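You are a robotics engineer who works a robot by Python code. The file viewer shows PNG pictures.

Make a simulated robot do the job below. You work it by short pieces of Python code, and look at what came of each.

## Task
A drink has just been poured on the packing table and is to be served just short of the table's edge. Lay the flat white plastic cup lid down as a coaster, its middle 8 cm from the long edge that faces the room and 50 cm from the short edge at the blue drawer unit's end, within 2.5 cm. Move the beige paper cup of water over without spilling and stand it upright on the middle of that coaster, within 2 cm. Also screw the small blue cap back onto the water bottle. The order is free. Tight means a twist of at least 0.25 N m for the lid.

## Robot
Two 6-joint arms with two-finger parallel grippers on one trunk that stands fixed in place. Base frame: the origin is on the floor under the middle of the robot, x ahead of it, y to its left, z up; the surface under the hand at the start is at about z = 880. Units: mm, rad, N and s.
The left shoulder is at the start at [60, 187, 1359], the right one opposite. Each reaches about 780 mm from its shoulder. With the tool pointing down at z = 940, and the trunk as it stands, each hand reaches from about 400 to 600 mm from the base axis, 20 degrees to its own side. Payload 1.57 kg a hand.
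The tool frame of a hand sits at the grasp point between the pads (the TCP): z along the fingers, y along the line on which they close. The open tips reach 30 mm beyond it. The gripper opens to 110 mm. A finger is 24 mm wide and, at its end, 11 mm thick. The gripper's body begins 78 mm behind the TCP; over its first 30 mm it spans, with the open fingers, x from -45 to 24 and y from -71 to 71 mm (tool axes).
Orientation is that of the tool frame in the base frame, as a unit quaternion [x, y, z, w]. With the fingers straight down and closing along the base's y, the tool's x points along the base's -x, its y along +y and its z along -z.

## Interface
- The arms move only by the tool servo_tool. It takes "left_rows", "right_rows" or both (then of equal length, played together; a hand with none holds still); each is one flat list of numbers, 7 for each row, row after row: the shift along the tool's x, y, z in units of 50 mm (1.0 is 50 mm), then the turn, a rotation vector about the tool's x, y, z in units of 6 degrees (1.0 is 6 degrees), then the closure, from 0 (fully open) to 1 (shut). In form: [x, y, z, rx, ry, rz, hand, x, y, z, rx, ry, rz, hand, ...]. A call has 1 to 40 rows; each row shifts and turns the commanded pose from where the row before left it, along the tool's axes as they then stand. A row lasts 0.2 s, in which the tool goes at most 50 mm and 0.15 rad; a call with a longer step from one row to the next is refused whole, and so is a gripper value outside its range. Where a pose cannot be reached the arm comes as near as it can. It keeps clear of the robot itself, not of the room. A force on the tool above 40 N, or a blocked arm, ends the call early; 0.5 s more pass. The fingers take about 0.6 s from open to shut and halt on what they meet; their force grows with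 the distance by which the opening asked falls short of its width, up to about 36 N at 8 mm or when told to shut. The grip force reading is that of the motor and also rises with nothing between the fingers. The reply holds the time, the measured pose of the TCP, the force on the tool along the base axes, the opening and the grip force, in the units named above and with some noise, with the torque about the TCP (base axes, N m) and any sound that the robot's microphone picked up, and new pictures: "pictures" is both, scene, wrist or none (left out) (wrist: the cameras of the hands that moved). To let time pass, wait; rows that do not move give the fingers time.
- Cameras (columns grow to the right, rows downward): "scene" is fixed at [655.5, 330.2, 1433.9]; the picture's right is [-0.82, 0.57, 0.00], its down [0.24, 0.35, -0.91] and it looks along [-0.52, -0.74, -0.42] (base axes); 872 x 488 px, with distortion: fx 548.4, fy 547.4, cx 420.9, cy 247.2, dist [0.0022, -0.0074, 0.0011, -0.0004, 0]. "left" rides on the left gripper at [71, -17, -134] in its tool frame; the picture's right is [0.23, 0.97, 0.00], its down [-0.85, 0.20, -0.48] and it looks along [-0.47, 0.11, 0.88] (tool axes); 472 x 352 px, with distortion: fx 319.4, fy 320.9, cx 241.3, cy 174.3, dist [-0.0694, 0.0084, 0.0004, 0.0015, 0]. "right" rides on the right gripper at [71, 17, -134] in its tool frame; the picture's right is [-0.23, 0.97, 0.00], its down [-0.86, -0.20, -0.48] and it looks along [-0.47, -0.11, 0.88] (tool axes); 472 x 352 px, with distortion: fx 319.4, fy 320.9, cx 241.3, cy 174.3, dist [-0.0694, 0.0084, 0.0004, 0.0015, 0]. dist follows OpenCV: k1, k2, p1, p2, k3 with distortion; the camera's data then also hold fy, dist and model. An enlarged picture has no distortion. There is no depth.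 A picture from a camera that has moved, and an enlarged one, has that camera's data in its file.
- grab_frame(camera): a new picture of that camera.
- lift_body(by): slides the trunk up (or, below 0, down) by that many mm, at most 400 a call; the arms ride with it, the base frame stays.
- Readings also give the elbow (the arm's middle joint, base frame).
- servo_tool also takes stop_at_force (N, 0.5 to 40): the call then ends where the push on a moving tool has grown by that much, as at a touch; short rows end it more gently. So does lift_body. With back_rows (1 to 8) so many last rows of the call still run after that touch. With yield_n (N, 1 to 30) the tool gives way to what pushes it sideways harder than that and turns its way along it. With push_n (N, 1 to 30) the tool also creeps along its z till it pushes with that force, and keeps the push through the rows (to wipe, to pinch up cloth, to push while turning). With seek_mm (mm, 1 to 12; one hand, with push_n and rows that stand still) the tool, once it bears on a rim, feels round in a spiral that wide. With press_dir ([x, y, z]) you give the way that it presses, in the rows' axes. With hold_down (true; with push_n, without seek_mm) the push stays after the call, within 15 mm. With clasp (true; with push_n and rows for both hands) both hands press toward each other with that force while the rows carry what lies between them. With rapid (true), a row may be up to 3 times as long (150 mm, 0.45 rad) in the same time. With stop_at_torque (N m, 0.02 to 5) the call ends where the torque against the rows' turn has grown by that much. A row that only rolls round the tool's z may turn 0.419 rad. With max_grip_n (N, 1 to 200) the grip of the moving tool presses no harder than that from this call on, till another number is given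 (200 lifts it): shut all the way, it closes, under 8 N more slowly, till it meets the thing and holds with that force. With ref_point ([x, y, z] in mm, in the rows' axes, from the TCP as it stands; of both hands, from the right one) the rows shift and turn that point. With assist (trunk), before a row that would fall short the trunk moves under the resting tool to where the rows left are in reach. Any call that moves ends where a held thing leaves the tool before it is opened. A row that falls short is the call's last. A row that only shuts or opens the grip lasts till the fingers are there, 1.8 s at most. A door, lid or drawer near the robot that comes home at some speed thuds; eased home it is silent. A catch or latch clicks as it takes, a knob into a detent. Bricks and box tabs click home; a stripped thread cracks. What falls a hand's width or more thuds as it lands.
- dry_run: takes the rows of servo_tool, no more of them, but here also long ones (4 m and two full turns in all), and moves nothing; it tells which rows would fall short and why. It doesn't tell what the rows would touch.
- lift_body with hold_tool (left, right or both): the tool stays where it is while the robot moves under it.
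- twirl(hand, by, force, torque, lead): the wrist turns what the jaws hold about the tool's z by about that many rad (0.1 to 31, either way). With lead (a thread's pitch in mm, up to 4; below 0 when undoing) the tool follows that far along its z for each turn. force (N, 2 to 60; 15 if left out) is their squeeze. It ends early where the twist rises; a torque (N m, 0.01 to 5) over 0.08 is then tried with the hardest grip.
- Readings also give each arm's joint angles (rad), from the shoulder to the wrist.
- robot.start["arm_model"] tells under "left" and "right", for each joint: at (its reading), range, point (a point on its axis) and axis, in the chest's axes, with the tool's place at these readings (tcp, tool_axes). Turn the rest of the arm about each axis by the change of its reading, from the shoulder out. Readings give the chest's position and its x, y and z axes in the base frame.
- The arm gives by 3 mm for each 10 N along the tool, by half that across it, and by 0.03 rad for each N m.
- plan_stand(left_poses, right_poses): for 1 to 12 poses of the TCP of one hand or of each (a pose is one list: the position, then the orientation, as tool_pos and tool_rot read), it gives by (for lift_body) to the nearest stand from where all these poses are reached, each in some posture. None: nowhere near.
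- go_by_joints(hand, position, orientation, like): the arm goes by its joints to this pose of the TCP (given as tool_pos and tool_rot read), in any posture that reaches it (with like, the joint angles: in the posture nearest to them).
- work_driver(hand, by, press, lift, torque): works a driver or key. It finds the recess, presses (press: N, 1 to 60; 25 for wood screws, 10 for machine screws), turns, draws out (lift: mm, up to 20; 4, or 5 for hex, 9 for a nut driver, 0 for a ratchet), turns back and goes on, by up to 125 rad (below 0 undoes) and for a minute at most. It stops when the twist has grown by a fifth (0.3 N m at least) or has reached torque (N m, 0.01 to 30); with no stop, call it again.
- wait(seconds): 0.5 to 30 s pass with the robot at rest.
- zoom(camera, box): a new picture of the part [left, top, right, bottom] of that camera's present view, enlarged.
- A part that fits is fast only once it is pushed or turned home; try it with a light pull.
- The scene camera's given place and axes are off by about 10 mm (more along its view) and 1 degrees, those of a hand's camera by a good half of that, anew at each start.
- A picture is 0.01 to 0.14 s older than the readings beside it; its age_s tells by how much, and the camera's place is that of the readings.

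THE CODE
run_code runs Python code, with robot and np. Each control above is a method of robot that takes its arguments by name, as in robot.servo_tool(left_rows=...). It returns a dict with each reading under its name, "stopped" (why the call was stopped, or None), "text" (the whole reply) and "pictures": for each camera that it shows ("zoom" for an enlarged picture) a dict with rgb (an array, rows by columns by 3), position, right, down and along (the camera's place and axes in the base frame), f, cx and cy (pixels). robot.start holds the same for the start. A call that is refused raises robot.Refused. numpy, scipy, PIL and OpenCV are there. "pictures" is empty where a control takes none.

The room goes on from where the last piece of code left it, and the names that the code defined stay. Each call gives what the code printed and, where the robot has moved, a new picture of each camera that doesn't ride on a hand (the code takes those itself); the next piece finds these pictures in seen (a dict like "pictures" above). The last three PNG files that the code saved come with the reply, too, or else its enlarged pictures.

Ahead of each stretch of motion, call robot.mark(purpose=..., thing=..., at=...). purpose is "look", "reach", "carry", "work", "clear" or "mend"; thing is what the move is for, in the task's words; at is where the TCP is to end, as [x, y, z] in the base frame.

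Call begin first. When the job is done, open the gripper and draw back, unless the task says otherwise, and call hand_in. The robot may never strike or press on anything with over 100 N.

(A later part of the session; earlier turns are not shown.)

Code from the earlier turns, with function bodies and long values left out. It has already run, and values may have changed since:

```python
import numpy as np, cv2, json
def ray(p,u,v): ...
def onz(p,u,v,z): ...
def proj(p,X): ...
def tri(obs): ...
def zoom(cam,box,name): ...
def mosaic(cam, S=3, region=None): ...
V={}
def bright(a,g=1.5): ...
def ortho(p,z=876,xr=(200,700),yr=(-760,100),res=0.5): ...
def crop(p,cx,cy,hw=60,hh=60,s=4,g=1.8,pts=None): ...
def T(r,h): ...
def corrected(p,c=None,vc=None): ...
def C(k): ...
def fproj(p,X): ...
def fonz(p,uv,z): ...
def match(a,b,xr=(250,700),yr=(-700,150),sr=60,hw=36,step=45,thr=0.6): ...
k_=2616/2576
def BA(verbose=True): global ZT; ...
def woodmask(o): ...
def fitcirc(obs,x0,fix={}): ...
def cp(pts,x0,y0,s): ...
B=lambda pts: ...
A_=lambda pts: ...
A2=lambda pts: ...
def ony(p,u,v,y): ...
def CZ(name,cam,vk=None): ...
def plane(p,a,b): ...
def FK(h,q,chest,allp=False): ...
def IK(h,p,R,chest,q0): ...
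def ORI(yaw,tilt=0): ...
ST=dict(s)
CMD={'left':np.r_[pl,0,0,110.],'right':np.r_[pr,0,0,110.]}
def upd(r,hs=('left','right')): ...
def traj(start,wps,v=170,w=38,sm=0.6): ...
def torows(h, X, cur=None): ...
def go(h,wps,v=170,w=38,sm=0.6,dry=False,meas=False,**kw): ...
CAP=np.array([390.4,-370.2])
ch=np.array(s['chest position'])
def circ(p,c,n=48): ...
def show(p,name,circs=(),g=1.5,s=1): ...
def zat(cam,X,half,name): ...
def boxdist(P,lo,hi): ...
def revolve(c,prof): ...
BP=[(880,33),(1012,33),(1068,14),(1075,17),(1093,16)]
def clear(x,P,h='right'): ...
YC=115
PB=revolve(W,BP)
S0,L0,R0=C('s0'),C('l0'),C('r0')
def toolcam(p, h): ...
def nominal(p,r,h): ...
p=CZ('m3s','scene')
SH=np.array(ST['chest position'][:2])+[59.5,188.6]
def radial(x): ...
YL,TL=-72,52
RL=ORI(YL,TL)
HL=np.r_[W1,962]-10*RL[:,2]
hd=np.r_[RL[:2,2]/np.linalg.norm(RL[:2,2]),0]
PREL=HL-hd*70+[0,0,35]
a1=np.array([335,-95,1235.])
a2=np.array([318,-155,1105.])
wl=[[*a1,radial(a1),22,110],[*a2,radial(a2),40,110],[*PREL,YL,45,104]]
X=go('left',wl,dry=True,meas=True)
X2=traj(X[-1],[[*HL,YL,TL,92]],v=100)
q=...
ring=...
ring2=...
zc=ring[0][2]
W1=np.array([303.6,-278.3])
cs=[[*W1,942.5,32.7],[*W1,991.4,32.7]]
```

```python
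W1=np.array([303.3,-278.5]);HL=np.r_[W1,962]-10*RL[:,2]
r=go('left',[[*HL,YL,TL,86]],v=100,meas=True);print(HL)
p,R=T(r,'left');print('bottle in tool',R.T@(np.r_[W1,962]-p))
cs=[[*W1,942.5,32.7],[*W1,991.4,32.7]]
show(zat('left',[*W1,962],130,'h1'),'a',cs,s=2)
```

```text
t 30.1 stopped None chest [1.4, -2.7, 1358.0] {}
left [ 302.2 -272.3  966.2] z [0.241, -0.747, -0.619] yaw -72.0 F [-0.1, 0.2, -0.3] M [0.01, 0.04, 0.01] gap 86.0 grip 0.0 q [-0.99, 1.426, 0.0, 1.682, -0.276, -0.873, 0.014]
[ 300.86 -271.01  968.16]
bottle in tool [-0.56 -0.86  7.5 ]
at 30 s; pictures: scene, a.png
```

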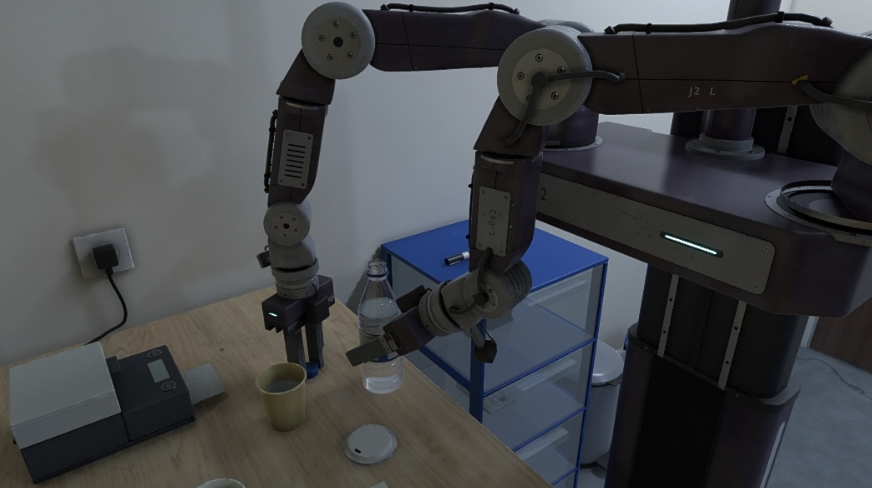

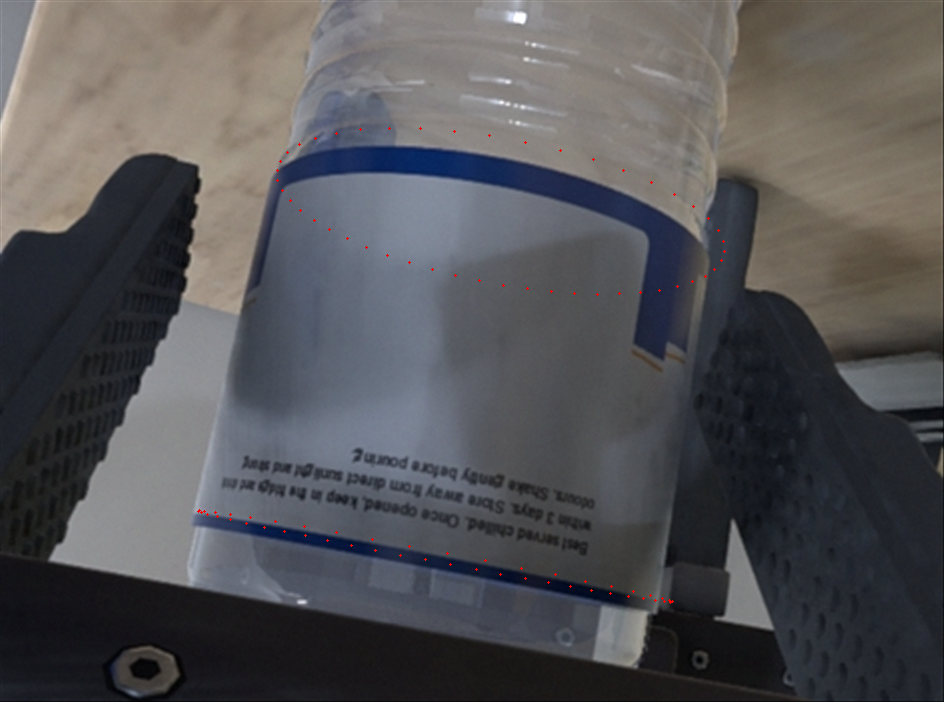

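```python
r=robot.servo_tool(left_rows=[0,-1.6/50,0,0,0,0,1-76/110, 0,0,0,0,0,0,1],max_grip_n=16);upd(r);CMD['left'][:3]=r['left_tool_pos'];CMD['left'][5]=0
p=zat('scene',[*W1,1085],36,'m4s');show(p,'c',[[303.84,-277.81,1091.3,12.55]])
wpc=[[*CAP,1000,YC,0,0],[*CAP+[-8,8],1100,YC,0,0],[*(W1+[38,-41]),1146,YC,0,0],[*W1,1146,YC,0,0],[*W1,1131,YC,0,0]]
X=go('right',wpc,v=[170,170,150,120,60],dry=True);PB=revolve(W1,BP)
for x in X: print(x,clear(np.r_[x[:5],31],PB))
```

```text
t 32.2 stopped None chest [1.6, -2.7, 1358.0] {}
left [ 300.5 -271.5  966.1] z [0.246, -0.748, -0.617] yaw -71.7 F [0.8, 0.5, 0.6] M [-0.02, -0.03, 0.02] gap 60.0 grip 14.1 q [-0.995, 1.426, 0.0, 1.684, -0.262, -0.874, 0.01]
right [ 390.1 -370.8  912. ] z [-0.005, 0.003, -1.0] yaw 115.3 F [0.3, -0.4, 0.8] M [0.01, 0.01, -0.03] gap 30.5 grip 21.5 q [0.504, 1.333, 0.0, 1.578, -0.002, 0.234, -2.515]
15 rows; every row is in reach
[ 390.4 -370.2  912.   115.     0.     0. ] [ 75.  42. 134.]
[ 390.4  -370.2   917.67  115.      0.      0.  ] [ 75.  42. 135.]
[ 390.4  -370.2   934.14  115.      0.      0.  ] [ 75.  42. 139.]
[ 390.35 -370.15  961.42  115.      0.      0.  ] [ 75.  49. 147.]
[ 389.61 -369.41  994.3   115.      0.      0.  ] [ 74.  57. 149.]
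[ 388.02 -367.82 1027.12  115.      0.      0.  ] [ 72.  57. 156.]
[ 385.41 -365.21 1059.66  115.      0.      0.  ] [ 71.  69. 167.]
[ 379.31 -358.94 1088.49  115.      0.      0.  ] [ 72.  86. 177.]
[ 368.84 -348.1  1112.43  115.      0.      0.  ] [ 62. 102. 184.]
[ 354.15 -332.8  1130.12  115.      0.      0.  ] [ 43. 116. 186.]
[ 338.27 -316.05 1140.82  115.      0.      0.  ] [ 27. 126. 185.]
[ 322.69 -299.41 1145.49  115.      0.      0.  ] [ 23. 130. 181.]
[ 311.1  -286.92 1142.7   115.      0.      0.  ] [ 20. 128. 174.]
[ 304.7  -280.01 1137.79  115.      0.      0.  ] [ 15. 123. 168.]
[ 303.3 -278.5 1133.   115.     0.     0. ] [ 10. 118. 163.]
[ 303.3 -278.5 1131.   115.     0.     0. ] [  8. 116. 161.]
at 32 s; pictures: scene, c.png
```

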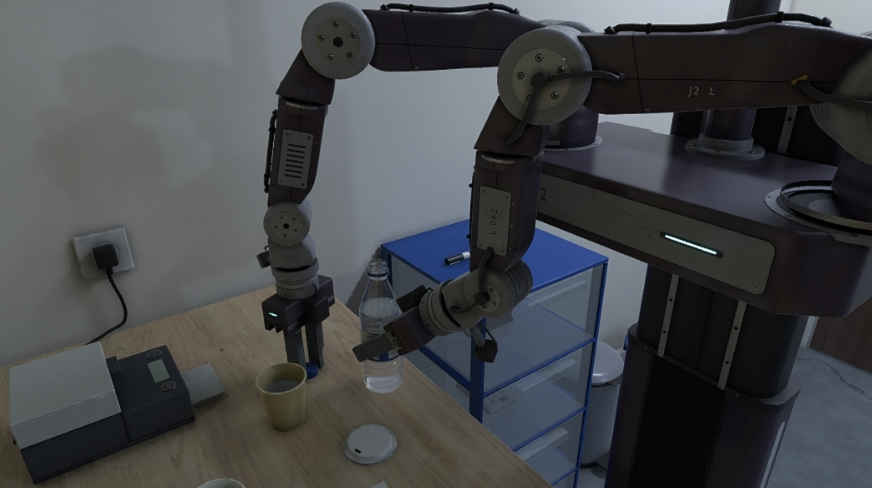

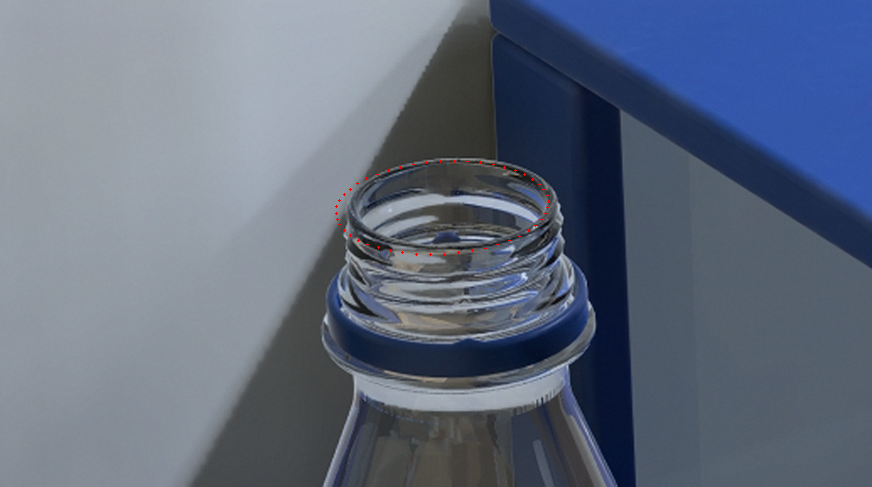

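```python
W2=np.array([302.3,-278.4])
robot.mark(purpose='carry',thing='small blue cap',at=[*W2,1118])
wpc=[[*CAP,1000,YC,0,0],[*CAP+[-8,8],1100,YC,0,0],[*(W2+[38,-41]),1148,YC,0,0],[*W2,1150,YC,0,0],[*W2,1138,YC,0,0]]
r=go('right',wpc,v=[170,170,150,120,50])
cs=[[*W2,1091.3,12.55],[*W2,1076.3,16.4]]
show(zat('right',[*W2,1095],70,'k1'),'b',cs,s=2)
show(zat('scene',[*W2,1100],36,'k1s'),'c',cs)
```

```text
t 35.6 stopped None chest [1.0, -2.4, 1358.0] {}
right [ 301.5 -279.5 1138.7] z [0.0, -0.0, -1.0] yaw 115.3 F [0.5, 1.1, -0.3] M [-0.01, -0.01, -0.02] gap 30.5 grip 21.2 q [0.361, 0.408, 0.0, 2.403, 0.0, 0.33, -2.374]
at 36 s; pictures: scene, b.png, c.png
```

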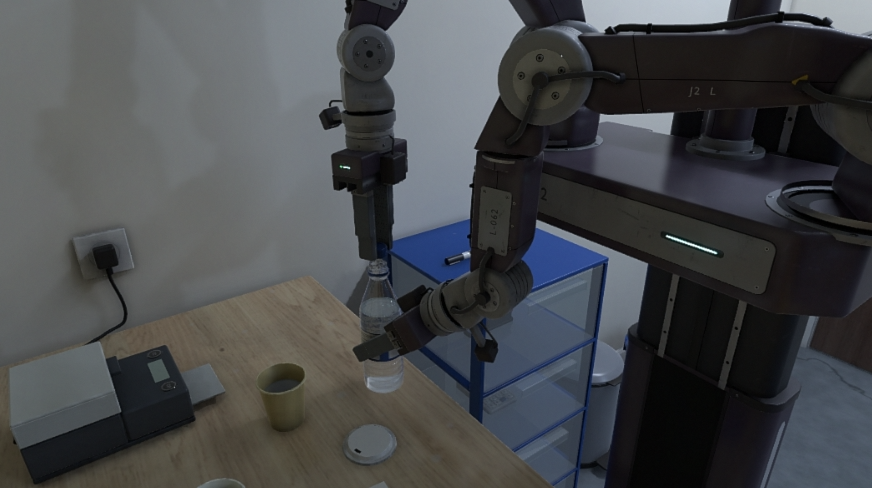

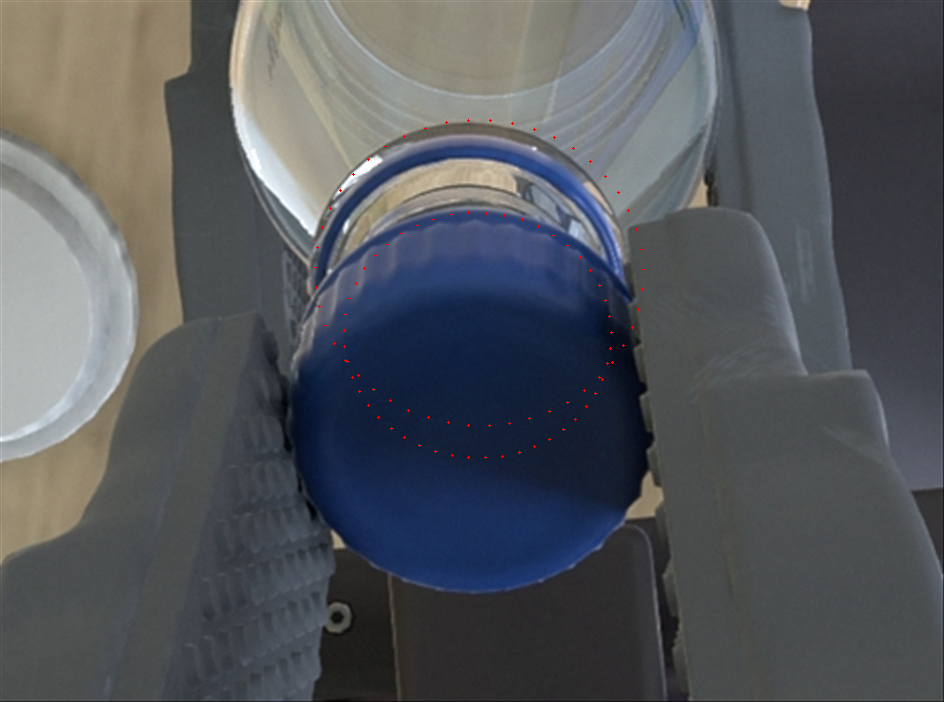

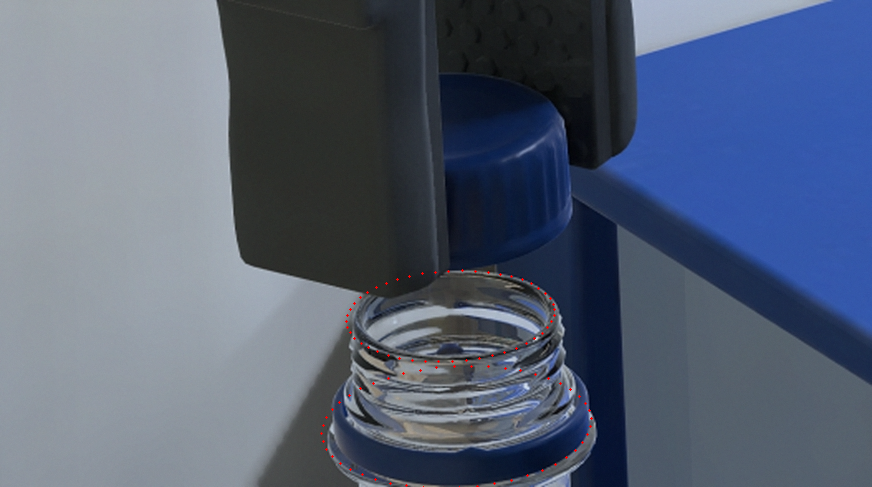

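```python
k1=CZ('k1','right');k1s=CZ('k1s','scene')
capo=[(k1,np.array([(475,210),(380,236),(570,235),(318,295),(632,295)])/2),(k1s,[(452,267),(500,262),(545,245),(572,215)])]
flo=[(k1,np.array([(472,122),(370,158),(570,157),(313,250),(628,250)])/2),(k1s,[(328,442),(597,425),(370,477),(560,465)])]
for n,o,rr in(('cap',capo,15.66),('flange',flo,16.4)):
    print(n,fitcirc(o,[302,-279,1100,rr]),fitcirc(o,[302,-279,1100,rr],{3:rr}))
for zc_,zf in((1106,1076),):
    for i in(0,1):
        a=fitcirc(capo[i:i+1],[302,-279,0,0],{2:zc_,3:15.66});b=fitcirc(flo[i:i+1],[302,-279,0,0],{2:zf,3:16.4});print(i,a,b,b[0]-a[0])
```

```text
cap (array([ 302.39, -279.63, 1104.71,   16.31]), np.float64(0.5036969248870395)) (array([ 302.22, -280.12, 1104.07,   15.66]), np.float64(0.6850741627443959))
flange (array([ 302.52, -277.47, 1076.55,   16.49]), np.float64(0.7530176168568836)) (array([ 302.51, -277.53, 1076.44,   16.4 ]), np.float64(0.7013540163621048))
0 (array([ 302.73, -280.89, 1106.  ,   15.66]), np.float64(0.059846715722557065)) (array([ 302.95, -277.63, 1076.  ,   16.4 ]), np.float64(0.355584832549404)) [  0.22   3.26 -30.     0.74]
1 (array([ 303.39, -276.57, 1106.  ,   15.66]), np.float64(0.33635222258931385)) (array([ 301.65, -278.15, 1076.  ,   16.4 ]), np.float64(0.07719238796639516)) [ -1.74  -1.58 -30.     0.74]
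at 36 s; pictures: none, as the robot has not moved
```

```python
c=CMD['right'].copy();c[:3]+=[0.3,2.0,-10]
r=go('right',[c],v=25,sm=0.2)
W3=np.array([302.4,-277.6]);cs=[[*W3,1076.3,16.4]]
show(zat('right',[*W3,1092],45,'k2'),'b',cs,s=2)
show(zat('scene',[*W3,1090],36,'k2s'),'c',cs,s=2)
```

```text
t 36.6 stopped None chest [1.0, -2.2, 1358.0] {}
right [ 302.7 -277.2 1128.4] z [0.0, -0.0, -1.0] yaw 115.2 F [-0.2, -0.1, -0.4] M [0.01, 0.01, 0.03] gap 30.5 grip 20.6 q [0.354, 0.44, 0.0, 2.407, -0.002, 0.295, -2.365]
at 37 s; pictures: scene, b.png, c.png
```

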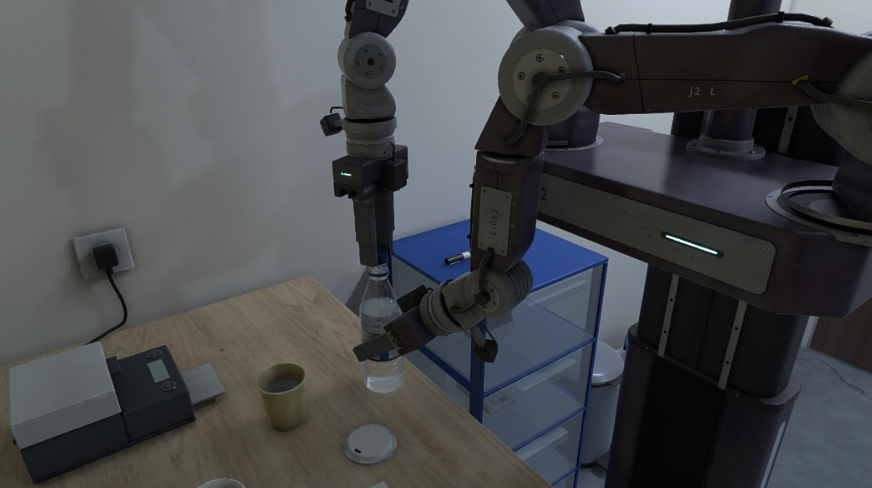

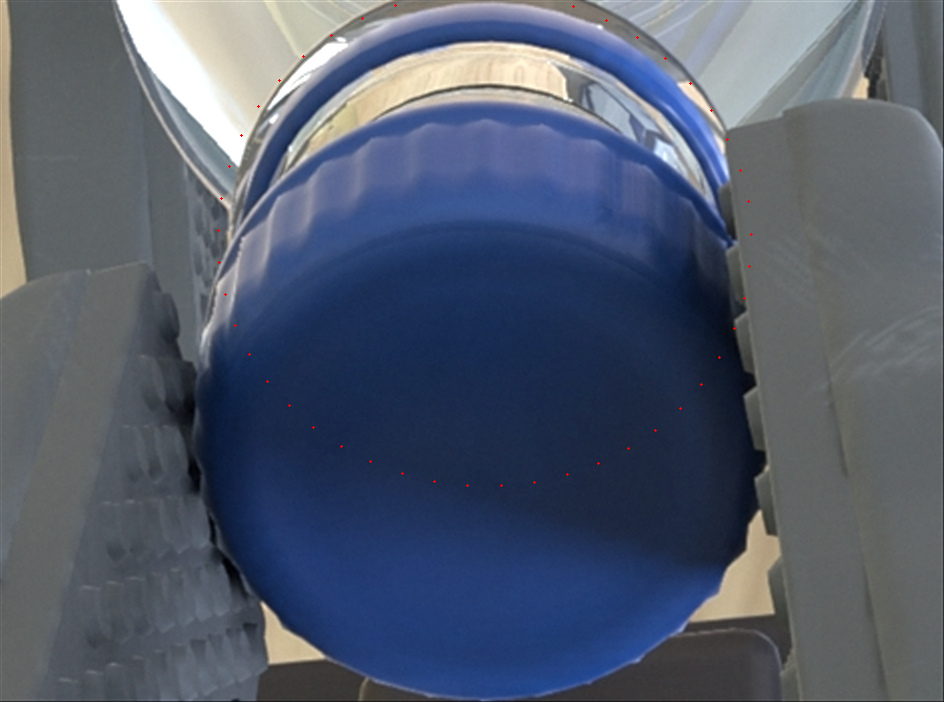

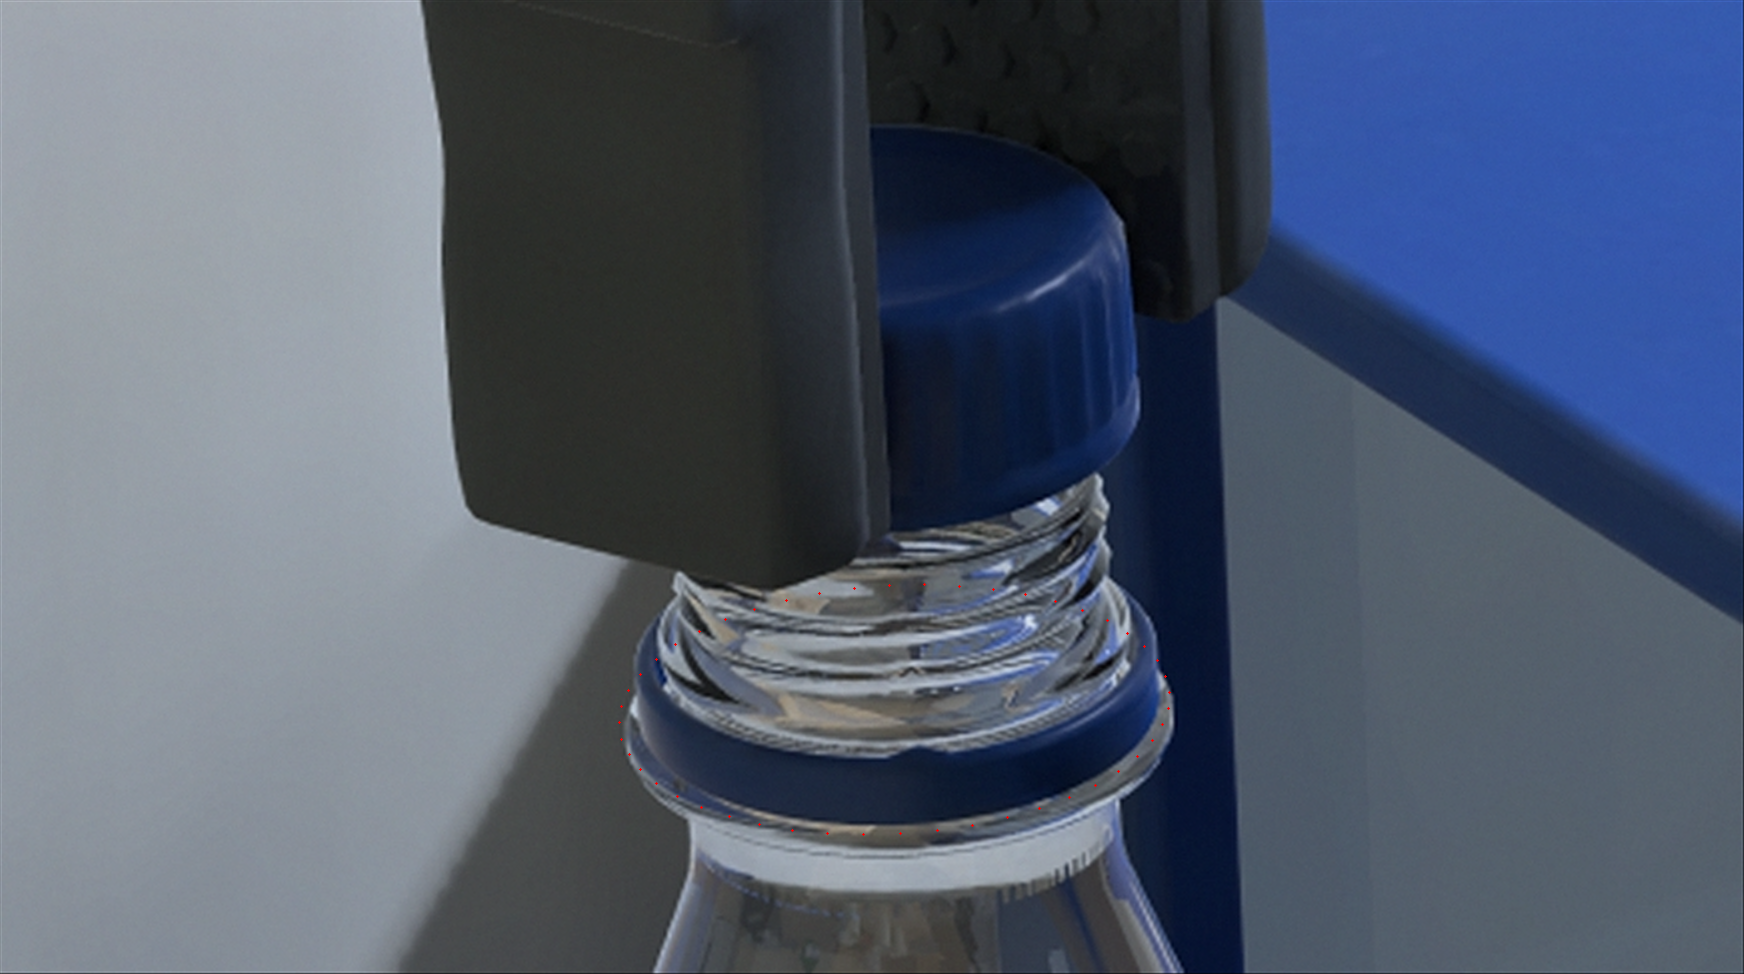

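```python
Rc=ORI(YC);d=Rc.T@np.array([-0.6,0.2,-2])/50
rows=[*d,0,0,0,1]+[0,0,1.2/50,0,0,0,1]*11
r=robot.servo_tool(right_rows=[float(a) for a in rows],stop_at_force=3.5);upd(r);print(r['text'][:300])
show(zat('right',[*W3,1088],55,'k2'),'b',(),s=2)
show(zat('scene',[*W3,1090],36,'k2s'),'c',(),s=1)
```

```text
t 38.9 stopped stopped in row 9 (right hand): the force on the tool changed by as much as was asked; the commanded pose now lies on the row's line, as far along as the tool got chest [0.5, -2.4, 1358.4] {}
left [ 299.3 -271.8  966.9] z [0.247, -0.747, -0.617] yaw -71.8 F [-0.9, -0.4, -0.4] M [-0.06, -0.13, 0.02] gap 59.9 grip 14.4 q [-0.998, 1.426, 0.0, 1.684, -0.258, -0.874, 0.007]
right [ 300.9 -276.4 1119.8] z [0.0, -0.0, -1.0] yaw 115.4 F [1.9, 0.4, 0.1] M [0.01, -0.04, 0.01] gap 30.5 grip 20.7 q [0.353, 0.475, 0.0, 2.417, 0.002, 0.248, -2.368]
t: 38.9
left_tool_pos: [299.3, -271.8, 966.9]
left_tool_rot: [0.527, 0.728, -0.256, 0.355]
left_contact_force: [-0.9, -0.4, -0.4]
left_ft_torque: [-0.06, -0.13, 0.02]
left_finger_gap: 59.9
left_grip_force: 14.4
left_joint angles: [-0.998, 1.426, 0.0, 1.684, -0.258, -0.874, 0.007]
left_elbow: [216.7,
at 39 s; pictures: scene, b.png, c.png
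```

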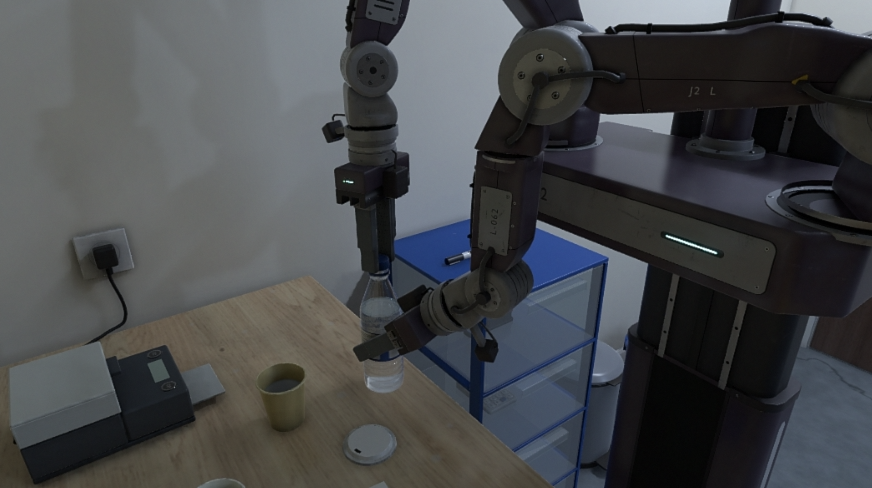

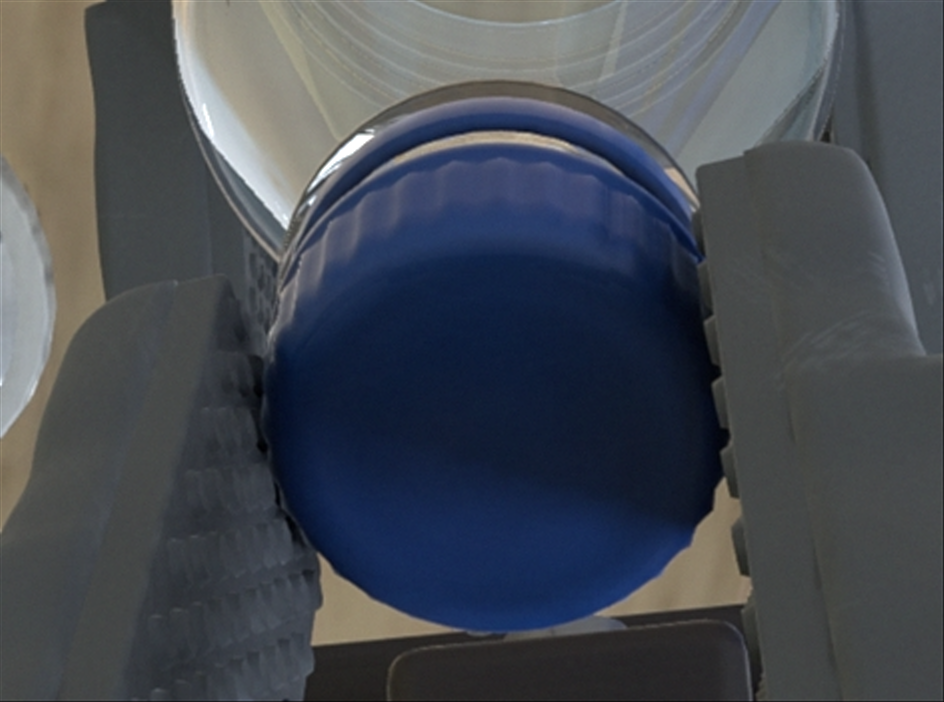

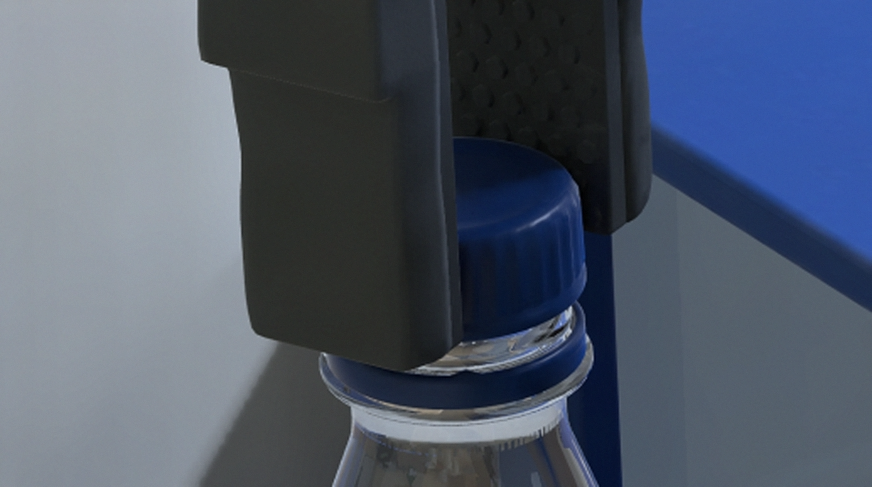

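```python
rows=[0,0,0,0,0,float(np.degrees(0.2)/6),1]*26
print(robot.dry_run(right_rows=rows)['text'])
robot.mark(purpose='work',thing='small blue cap',at=[301,-277,1115])
r=robot.servo_tool(right_rows=rows,push_n=5,stop_at_torque=0.15);upd(r);print(r['text'][-400:])
show(zat('right',[*W3,1088],55,'k2'),'b',(),s=2)
show(zat('scene',[*W3,1090],36,'k2s'),'c',(),s=1)
show(zat('scene',[*W3,1000],170,'k2t'),'a',(),s=1)
```

```text
every row is in reach
t 44.1 stopped stopped in row 24 (right hand): the torque grew by the amount asked; the commanded pose is now the measured one chest [0.7, -2.2, 1358.4] {}
left [ 299.3 -271.6  966.9] z [0.255, -0.743, -0.618] yaw -71.2 F [-0.8, 0.6, -0.4] M [0.01, -0.02, 0.26] gap 59.9 grip 14.5 q [-1.002, 1.426, 0.0, 1.686, -0.246, -0.878, 0.005]
right [ 299.8 -277.8 1116.2] z [0.004, -0.0, -1.0] yaw -137.5 F [-0.2, -1.3, -1.1] M [-0.05, -0.09, -0.25] gap 30.5 grip 21.4 q [0.354, 0.483, 0.0, 2.423, 0.0, 0.229, 2.047]
 2.423, 0.0, 0.229, 2.047]
right_elbow: [212.2, -244.6, 1596.3]
right joints allow a turn about the tool's z of: [0.873, -5.061]
trunk travel left (down, up): [-887.0, 103.0]
chest position: [0.7, -2.2, 1358.4]
chest axes: [[1.0, 0.0, -0.0009], [0.0, 1.0, 0.0014], [0.0009, -0.0014, 1.0]]
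stopped in row 24 (right hand): the torque grew by the amount asked; the commanded pose is now the measured one
at 44 s; pictures: scene, b.png, c.png, a.png
```

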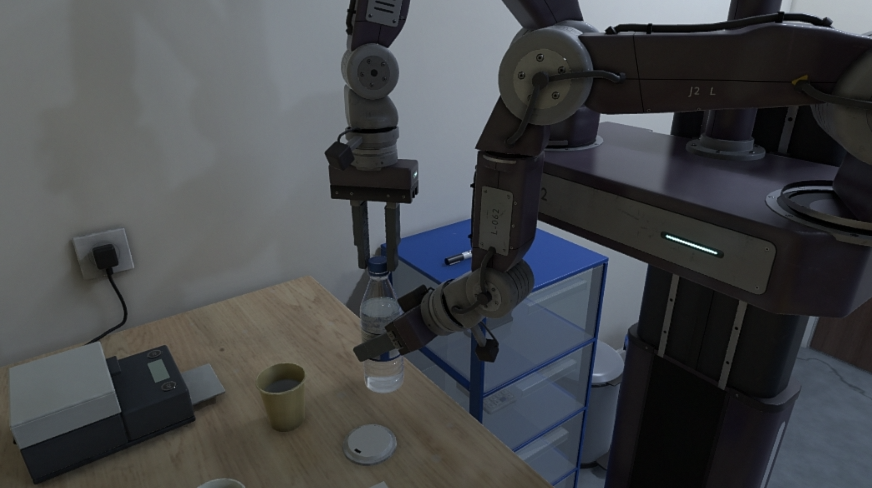

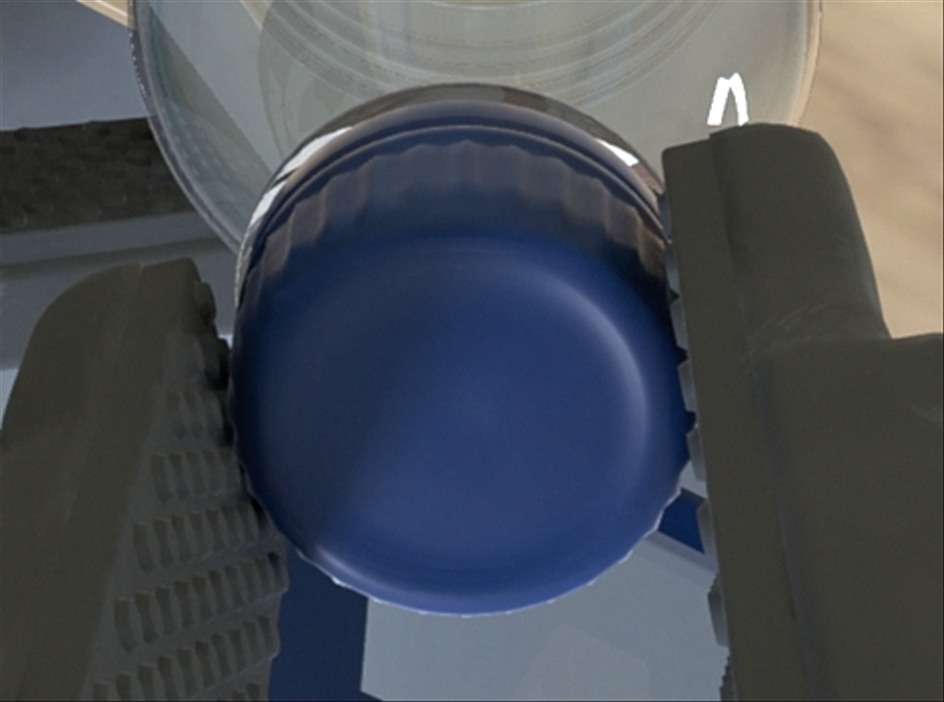

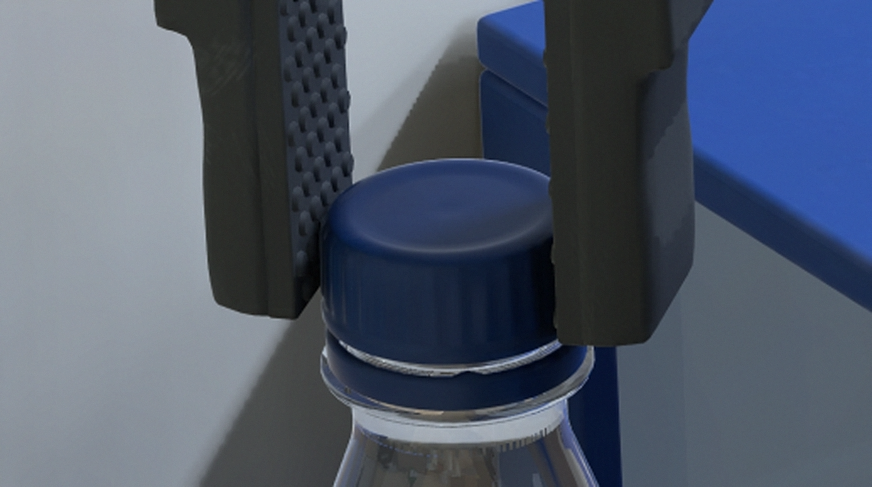

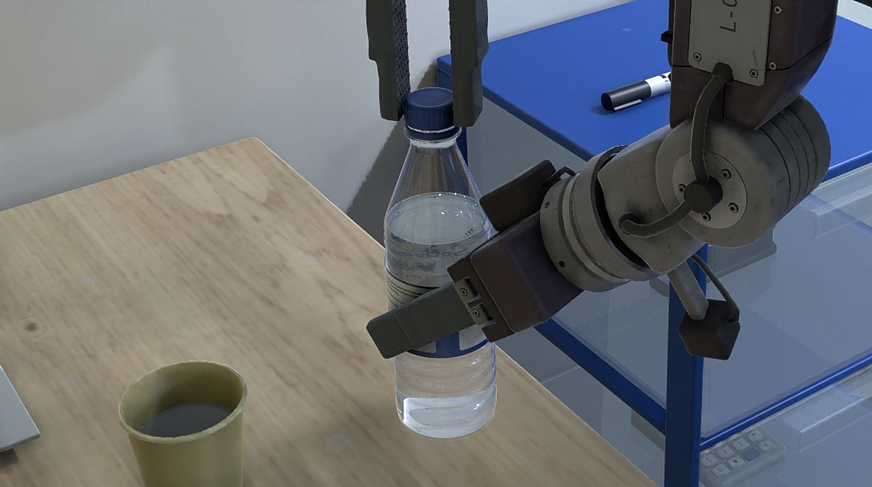

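```python
rows=[0,0,0.0004,0,0,float(np.degrees(0.03)/6),1]*16
r=robot.servo_tool(right_rows=rows,stop_at_torque=0.13);upd(r);print(r['text'][-400:])
show(zat('right',[*W3,1088],55,'k3'),'b',(),s=2)
show(zat('scene',[*W3,1090],36,'k3s'),'c',(),s=1)
show(zat('scene',[*W3,1000],170,'k3t'),'a',(),s=1)
```

```text
t 45.1 stopped stopped in row 3 (right hand): the torque grew by the amount asked; the commanded pose is now the measured one chest [0.6, -2.3, 1358.5] {}
left [ 299.3 -272.1  966.9] z [0.241, -0.75, -0.616] yaw -72.2 F [-0.1, 1.5, 0.4] M [0.03, -0.05, 0.22] gap 59.9 grip 14.2 q [-0.993, 1.428, 0.0, 1.681, -0.271, -0.876, 0.01]
right [ 299.9 -278.  1116.1] z [0.005, -0.002, -1.0] yaw -139.5 F [0.0, -0.1, -0.5] M [0.04, -0.01, -0.19] gap 30.5 grip 21.7 q [0.351, 0.485, 0.0, 2.421, -0.012, 0.229, 2.096]
.421, -0.012, 0.229, 2.096]
right_elbow: [213.9, -240.5, 1596.5]
right joints allow a turn about the tool's z of: [0.873, -5.061]
trunk travel left (down, up): [-887.0, 103.0]
chest position: [0.6, -2.3, 1358.5]
chest axes: [[1.0, 0.0, -0.0009], [0.0, 1.0, 0.0016], [0.0009, -0.0016, 1.0]]
stopped in row 3 (right hand): the torque grew by the amount asked; the commanded pose is now the measured one
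at 45 s; pictures: scene, b.png, c.png, a.png
```

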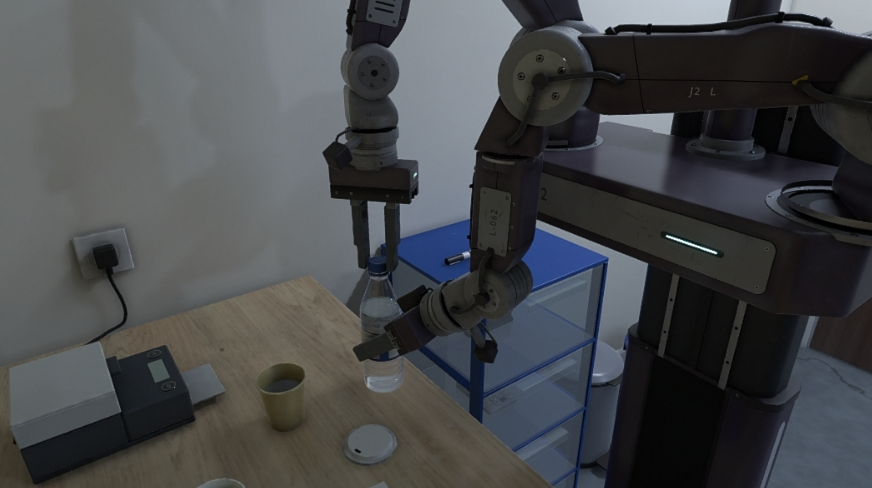

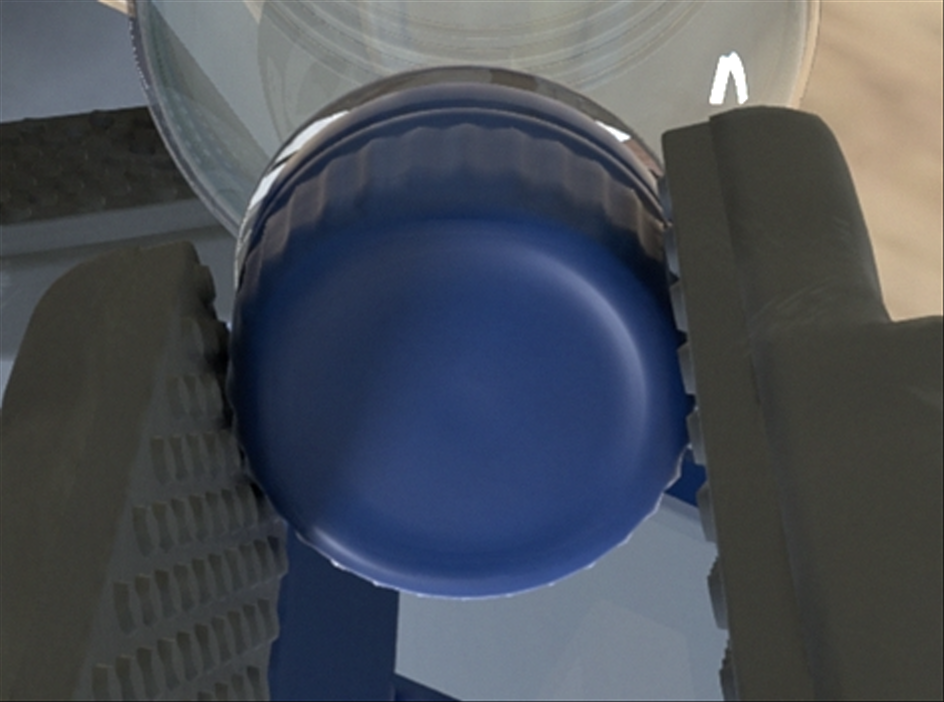

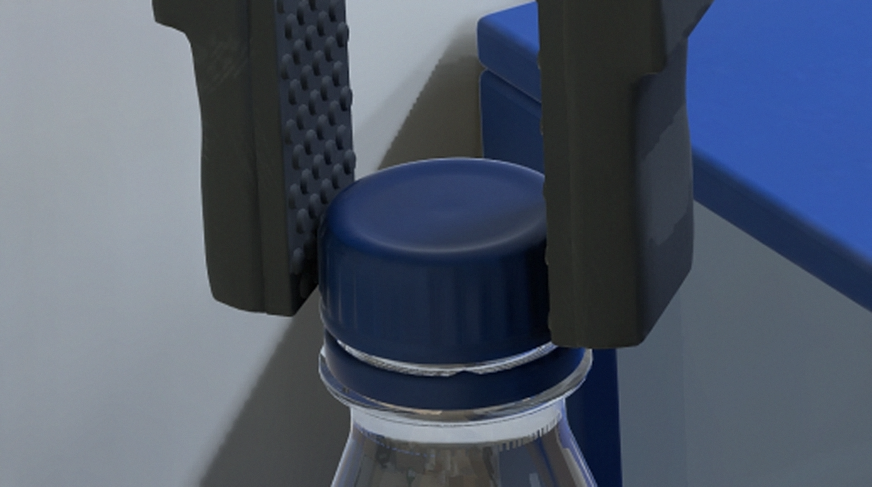

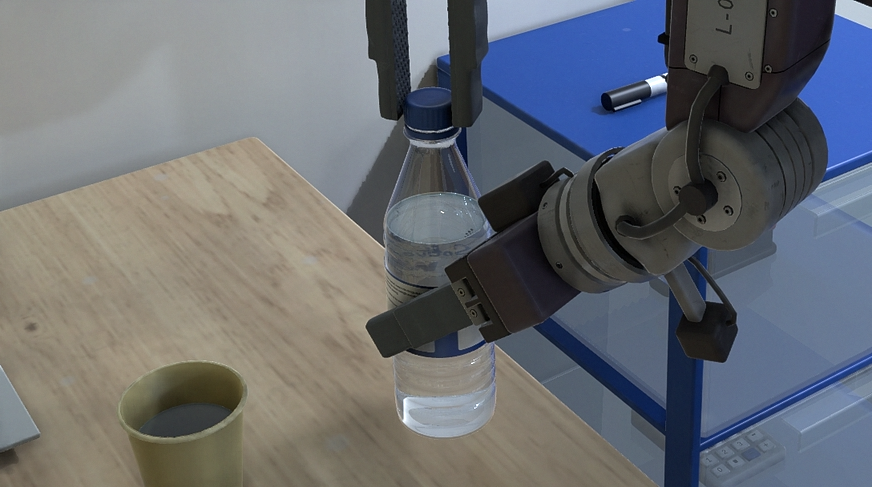

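```python
rows=[0,0,0,0,0,float(np.degrees(0.015)/6),1]*3+[0,0,0,0,0,0,1]*2
r=robot.servo_tool(right_rows=rows,stop_at_torque=0.33);upd(r);print(r['text'][-300:])
show(zat('right',[*W3,1088],55,'k4'),'b',(),s=2)
show(zat('scene',[*W3,1090],36,'k4s'),'c',(),s=1)
```

```text
t 46.7 stopped None chest [0.6, -2.5, 1358.5] {}
left [ 299.  -272.1  966.9] z [0.234, -0.755, -0.613] yaw -72.8 F [-1.8, -0.1, 0.0] M [-0.03, -0.05, -0.29] gap 59.9 grip 13.6 q [-0.986, 1.429, 0.0, 1.679, -0.291, -0.88, 0.012]
right [ 299.5 -277.6 1116.2] z [0.004, -0.005, -1.0] yaw -141.4 F [0.0, -0.5, -0.7] M [0.01, -0.01, 0.28] gap 30.5 grip 21.3 q [0.349, 0.483, 0.0, 2.421, -0.019, 0.23, 2.136]
.483, 0.0, 2.421, -0.019, 0.23, 2.136]
right_elbow: [213.9, -240.5, 1596.5]
right joints allow a turn about the tool's z of: [0.873, -5.061]
trunk travel left (down, up): [-887.0, 103.0]
chest position: [0.6, -2.5, 1358.5]
chest axes: [[1.0, 0.0, -0.0009], [0.0, 1.0, 0.0017], [0.0009, -0.0017, 1.0]]
at 47 s; pictures: scene, b.png, c.png
```

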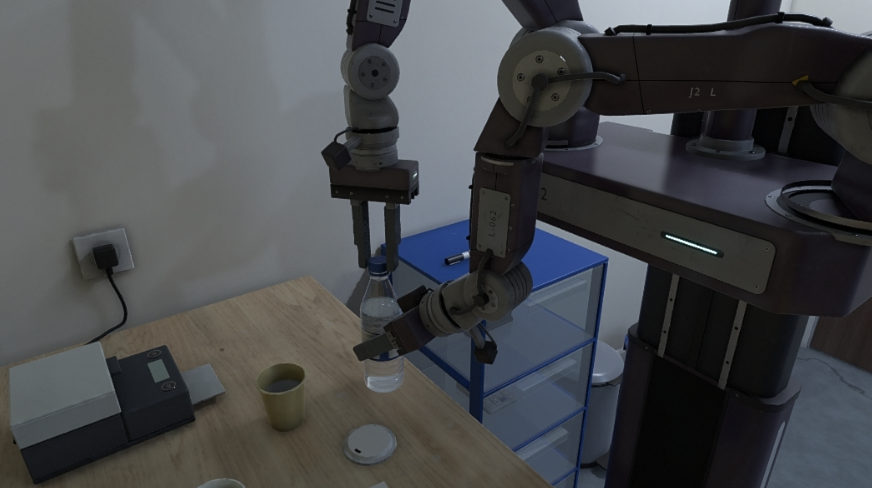

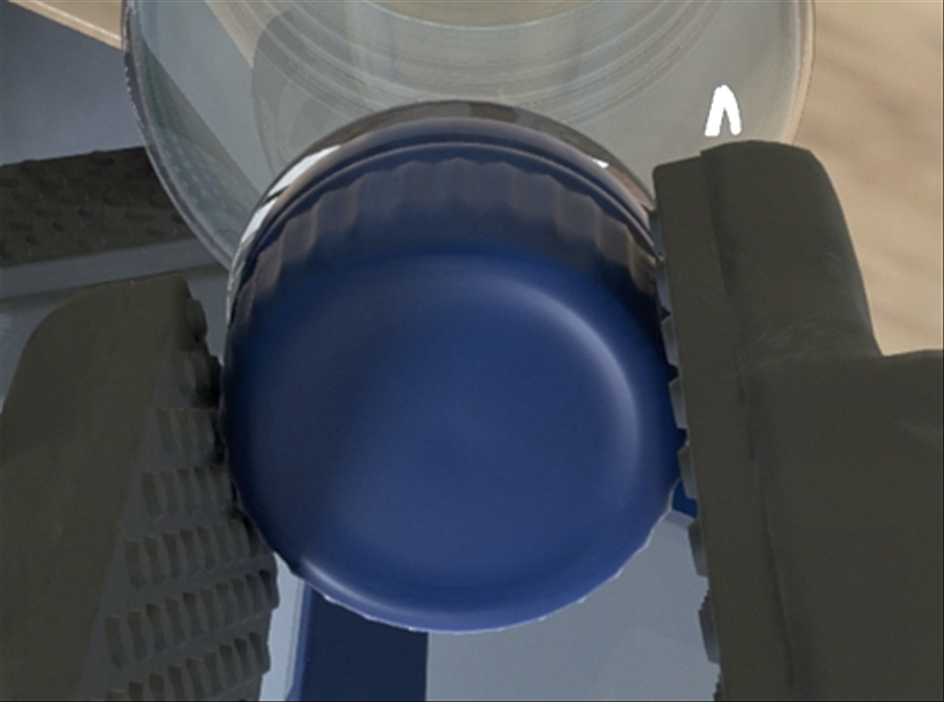

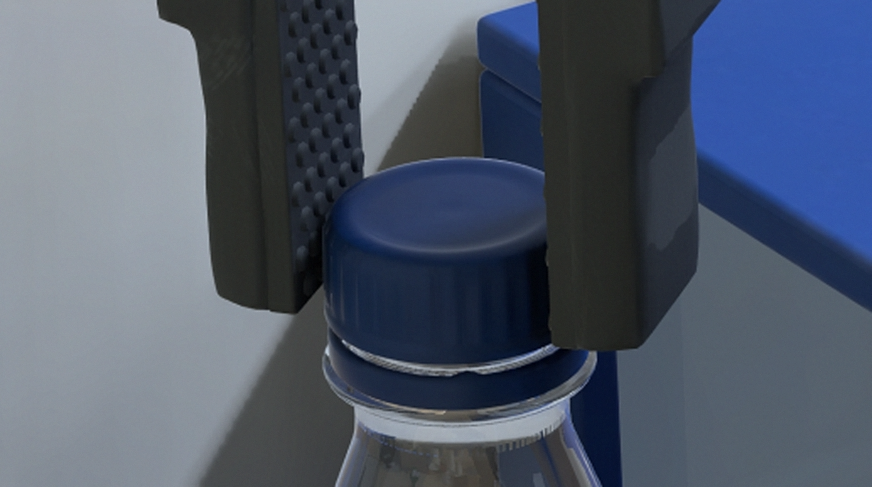

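```python
rows=[0,0,0,0,0,float(np.degrees(0.025)/6),1]*3+[0,0,0,0,0,0,1]*2
r=robot.servo_tool(right_rows=rows,stop_at_torque=0.3);upd(r);print(r['text'][-200:])
show(zat('right',[*W3,1088],55,'k5'),'b',(),s=2)
show(zat('scene',[*W3,1090],36,'k5s'),'c',(),s=1)
```

```text
t 47.8 stopped None chest [0.6, -2.4, 1358.4] {}
left [ 299.1 -272.   966.9] z [0.23, -0.756, -0.613] yaw -73.0 F [0.3, -0.4, 0.1] M [-0.01, 0.0, -0.38] gap 59.9 grip 13.5 q [-0.984, 1.429, 0.0, 1.679, -0.297, -0.88, 0.014]
right [ 299.8 -277.5 1116.1] z [0.002, -0.006, -1.0] yaw -145.7 F [0.7, 0.0, -0.8] M [0.0, -0.02, 0.36] gap 30.5 grip 21.4 q [0.347, 0.485, 0.0, 2.421, -0.023, 0.232, 2.217]
n about the tool's z of: [0.698, -5.236]
trunk travel left (down, up): [-887.0, 103.0]
chest position: [0.6, -2.4, 1358.4]
chest axes: [[1.0, 0.0, -0.0009], [0.0, 1.0, 0.0016], [0.0009, -0.0016, 1.0]]
at 48 s; pictures: scene, b.png, c.png
```

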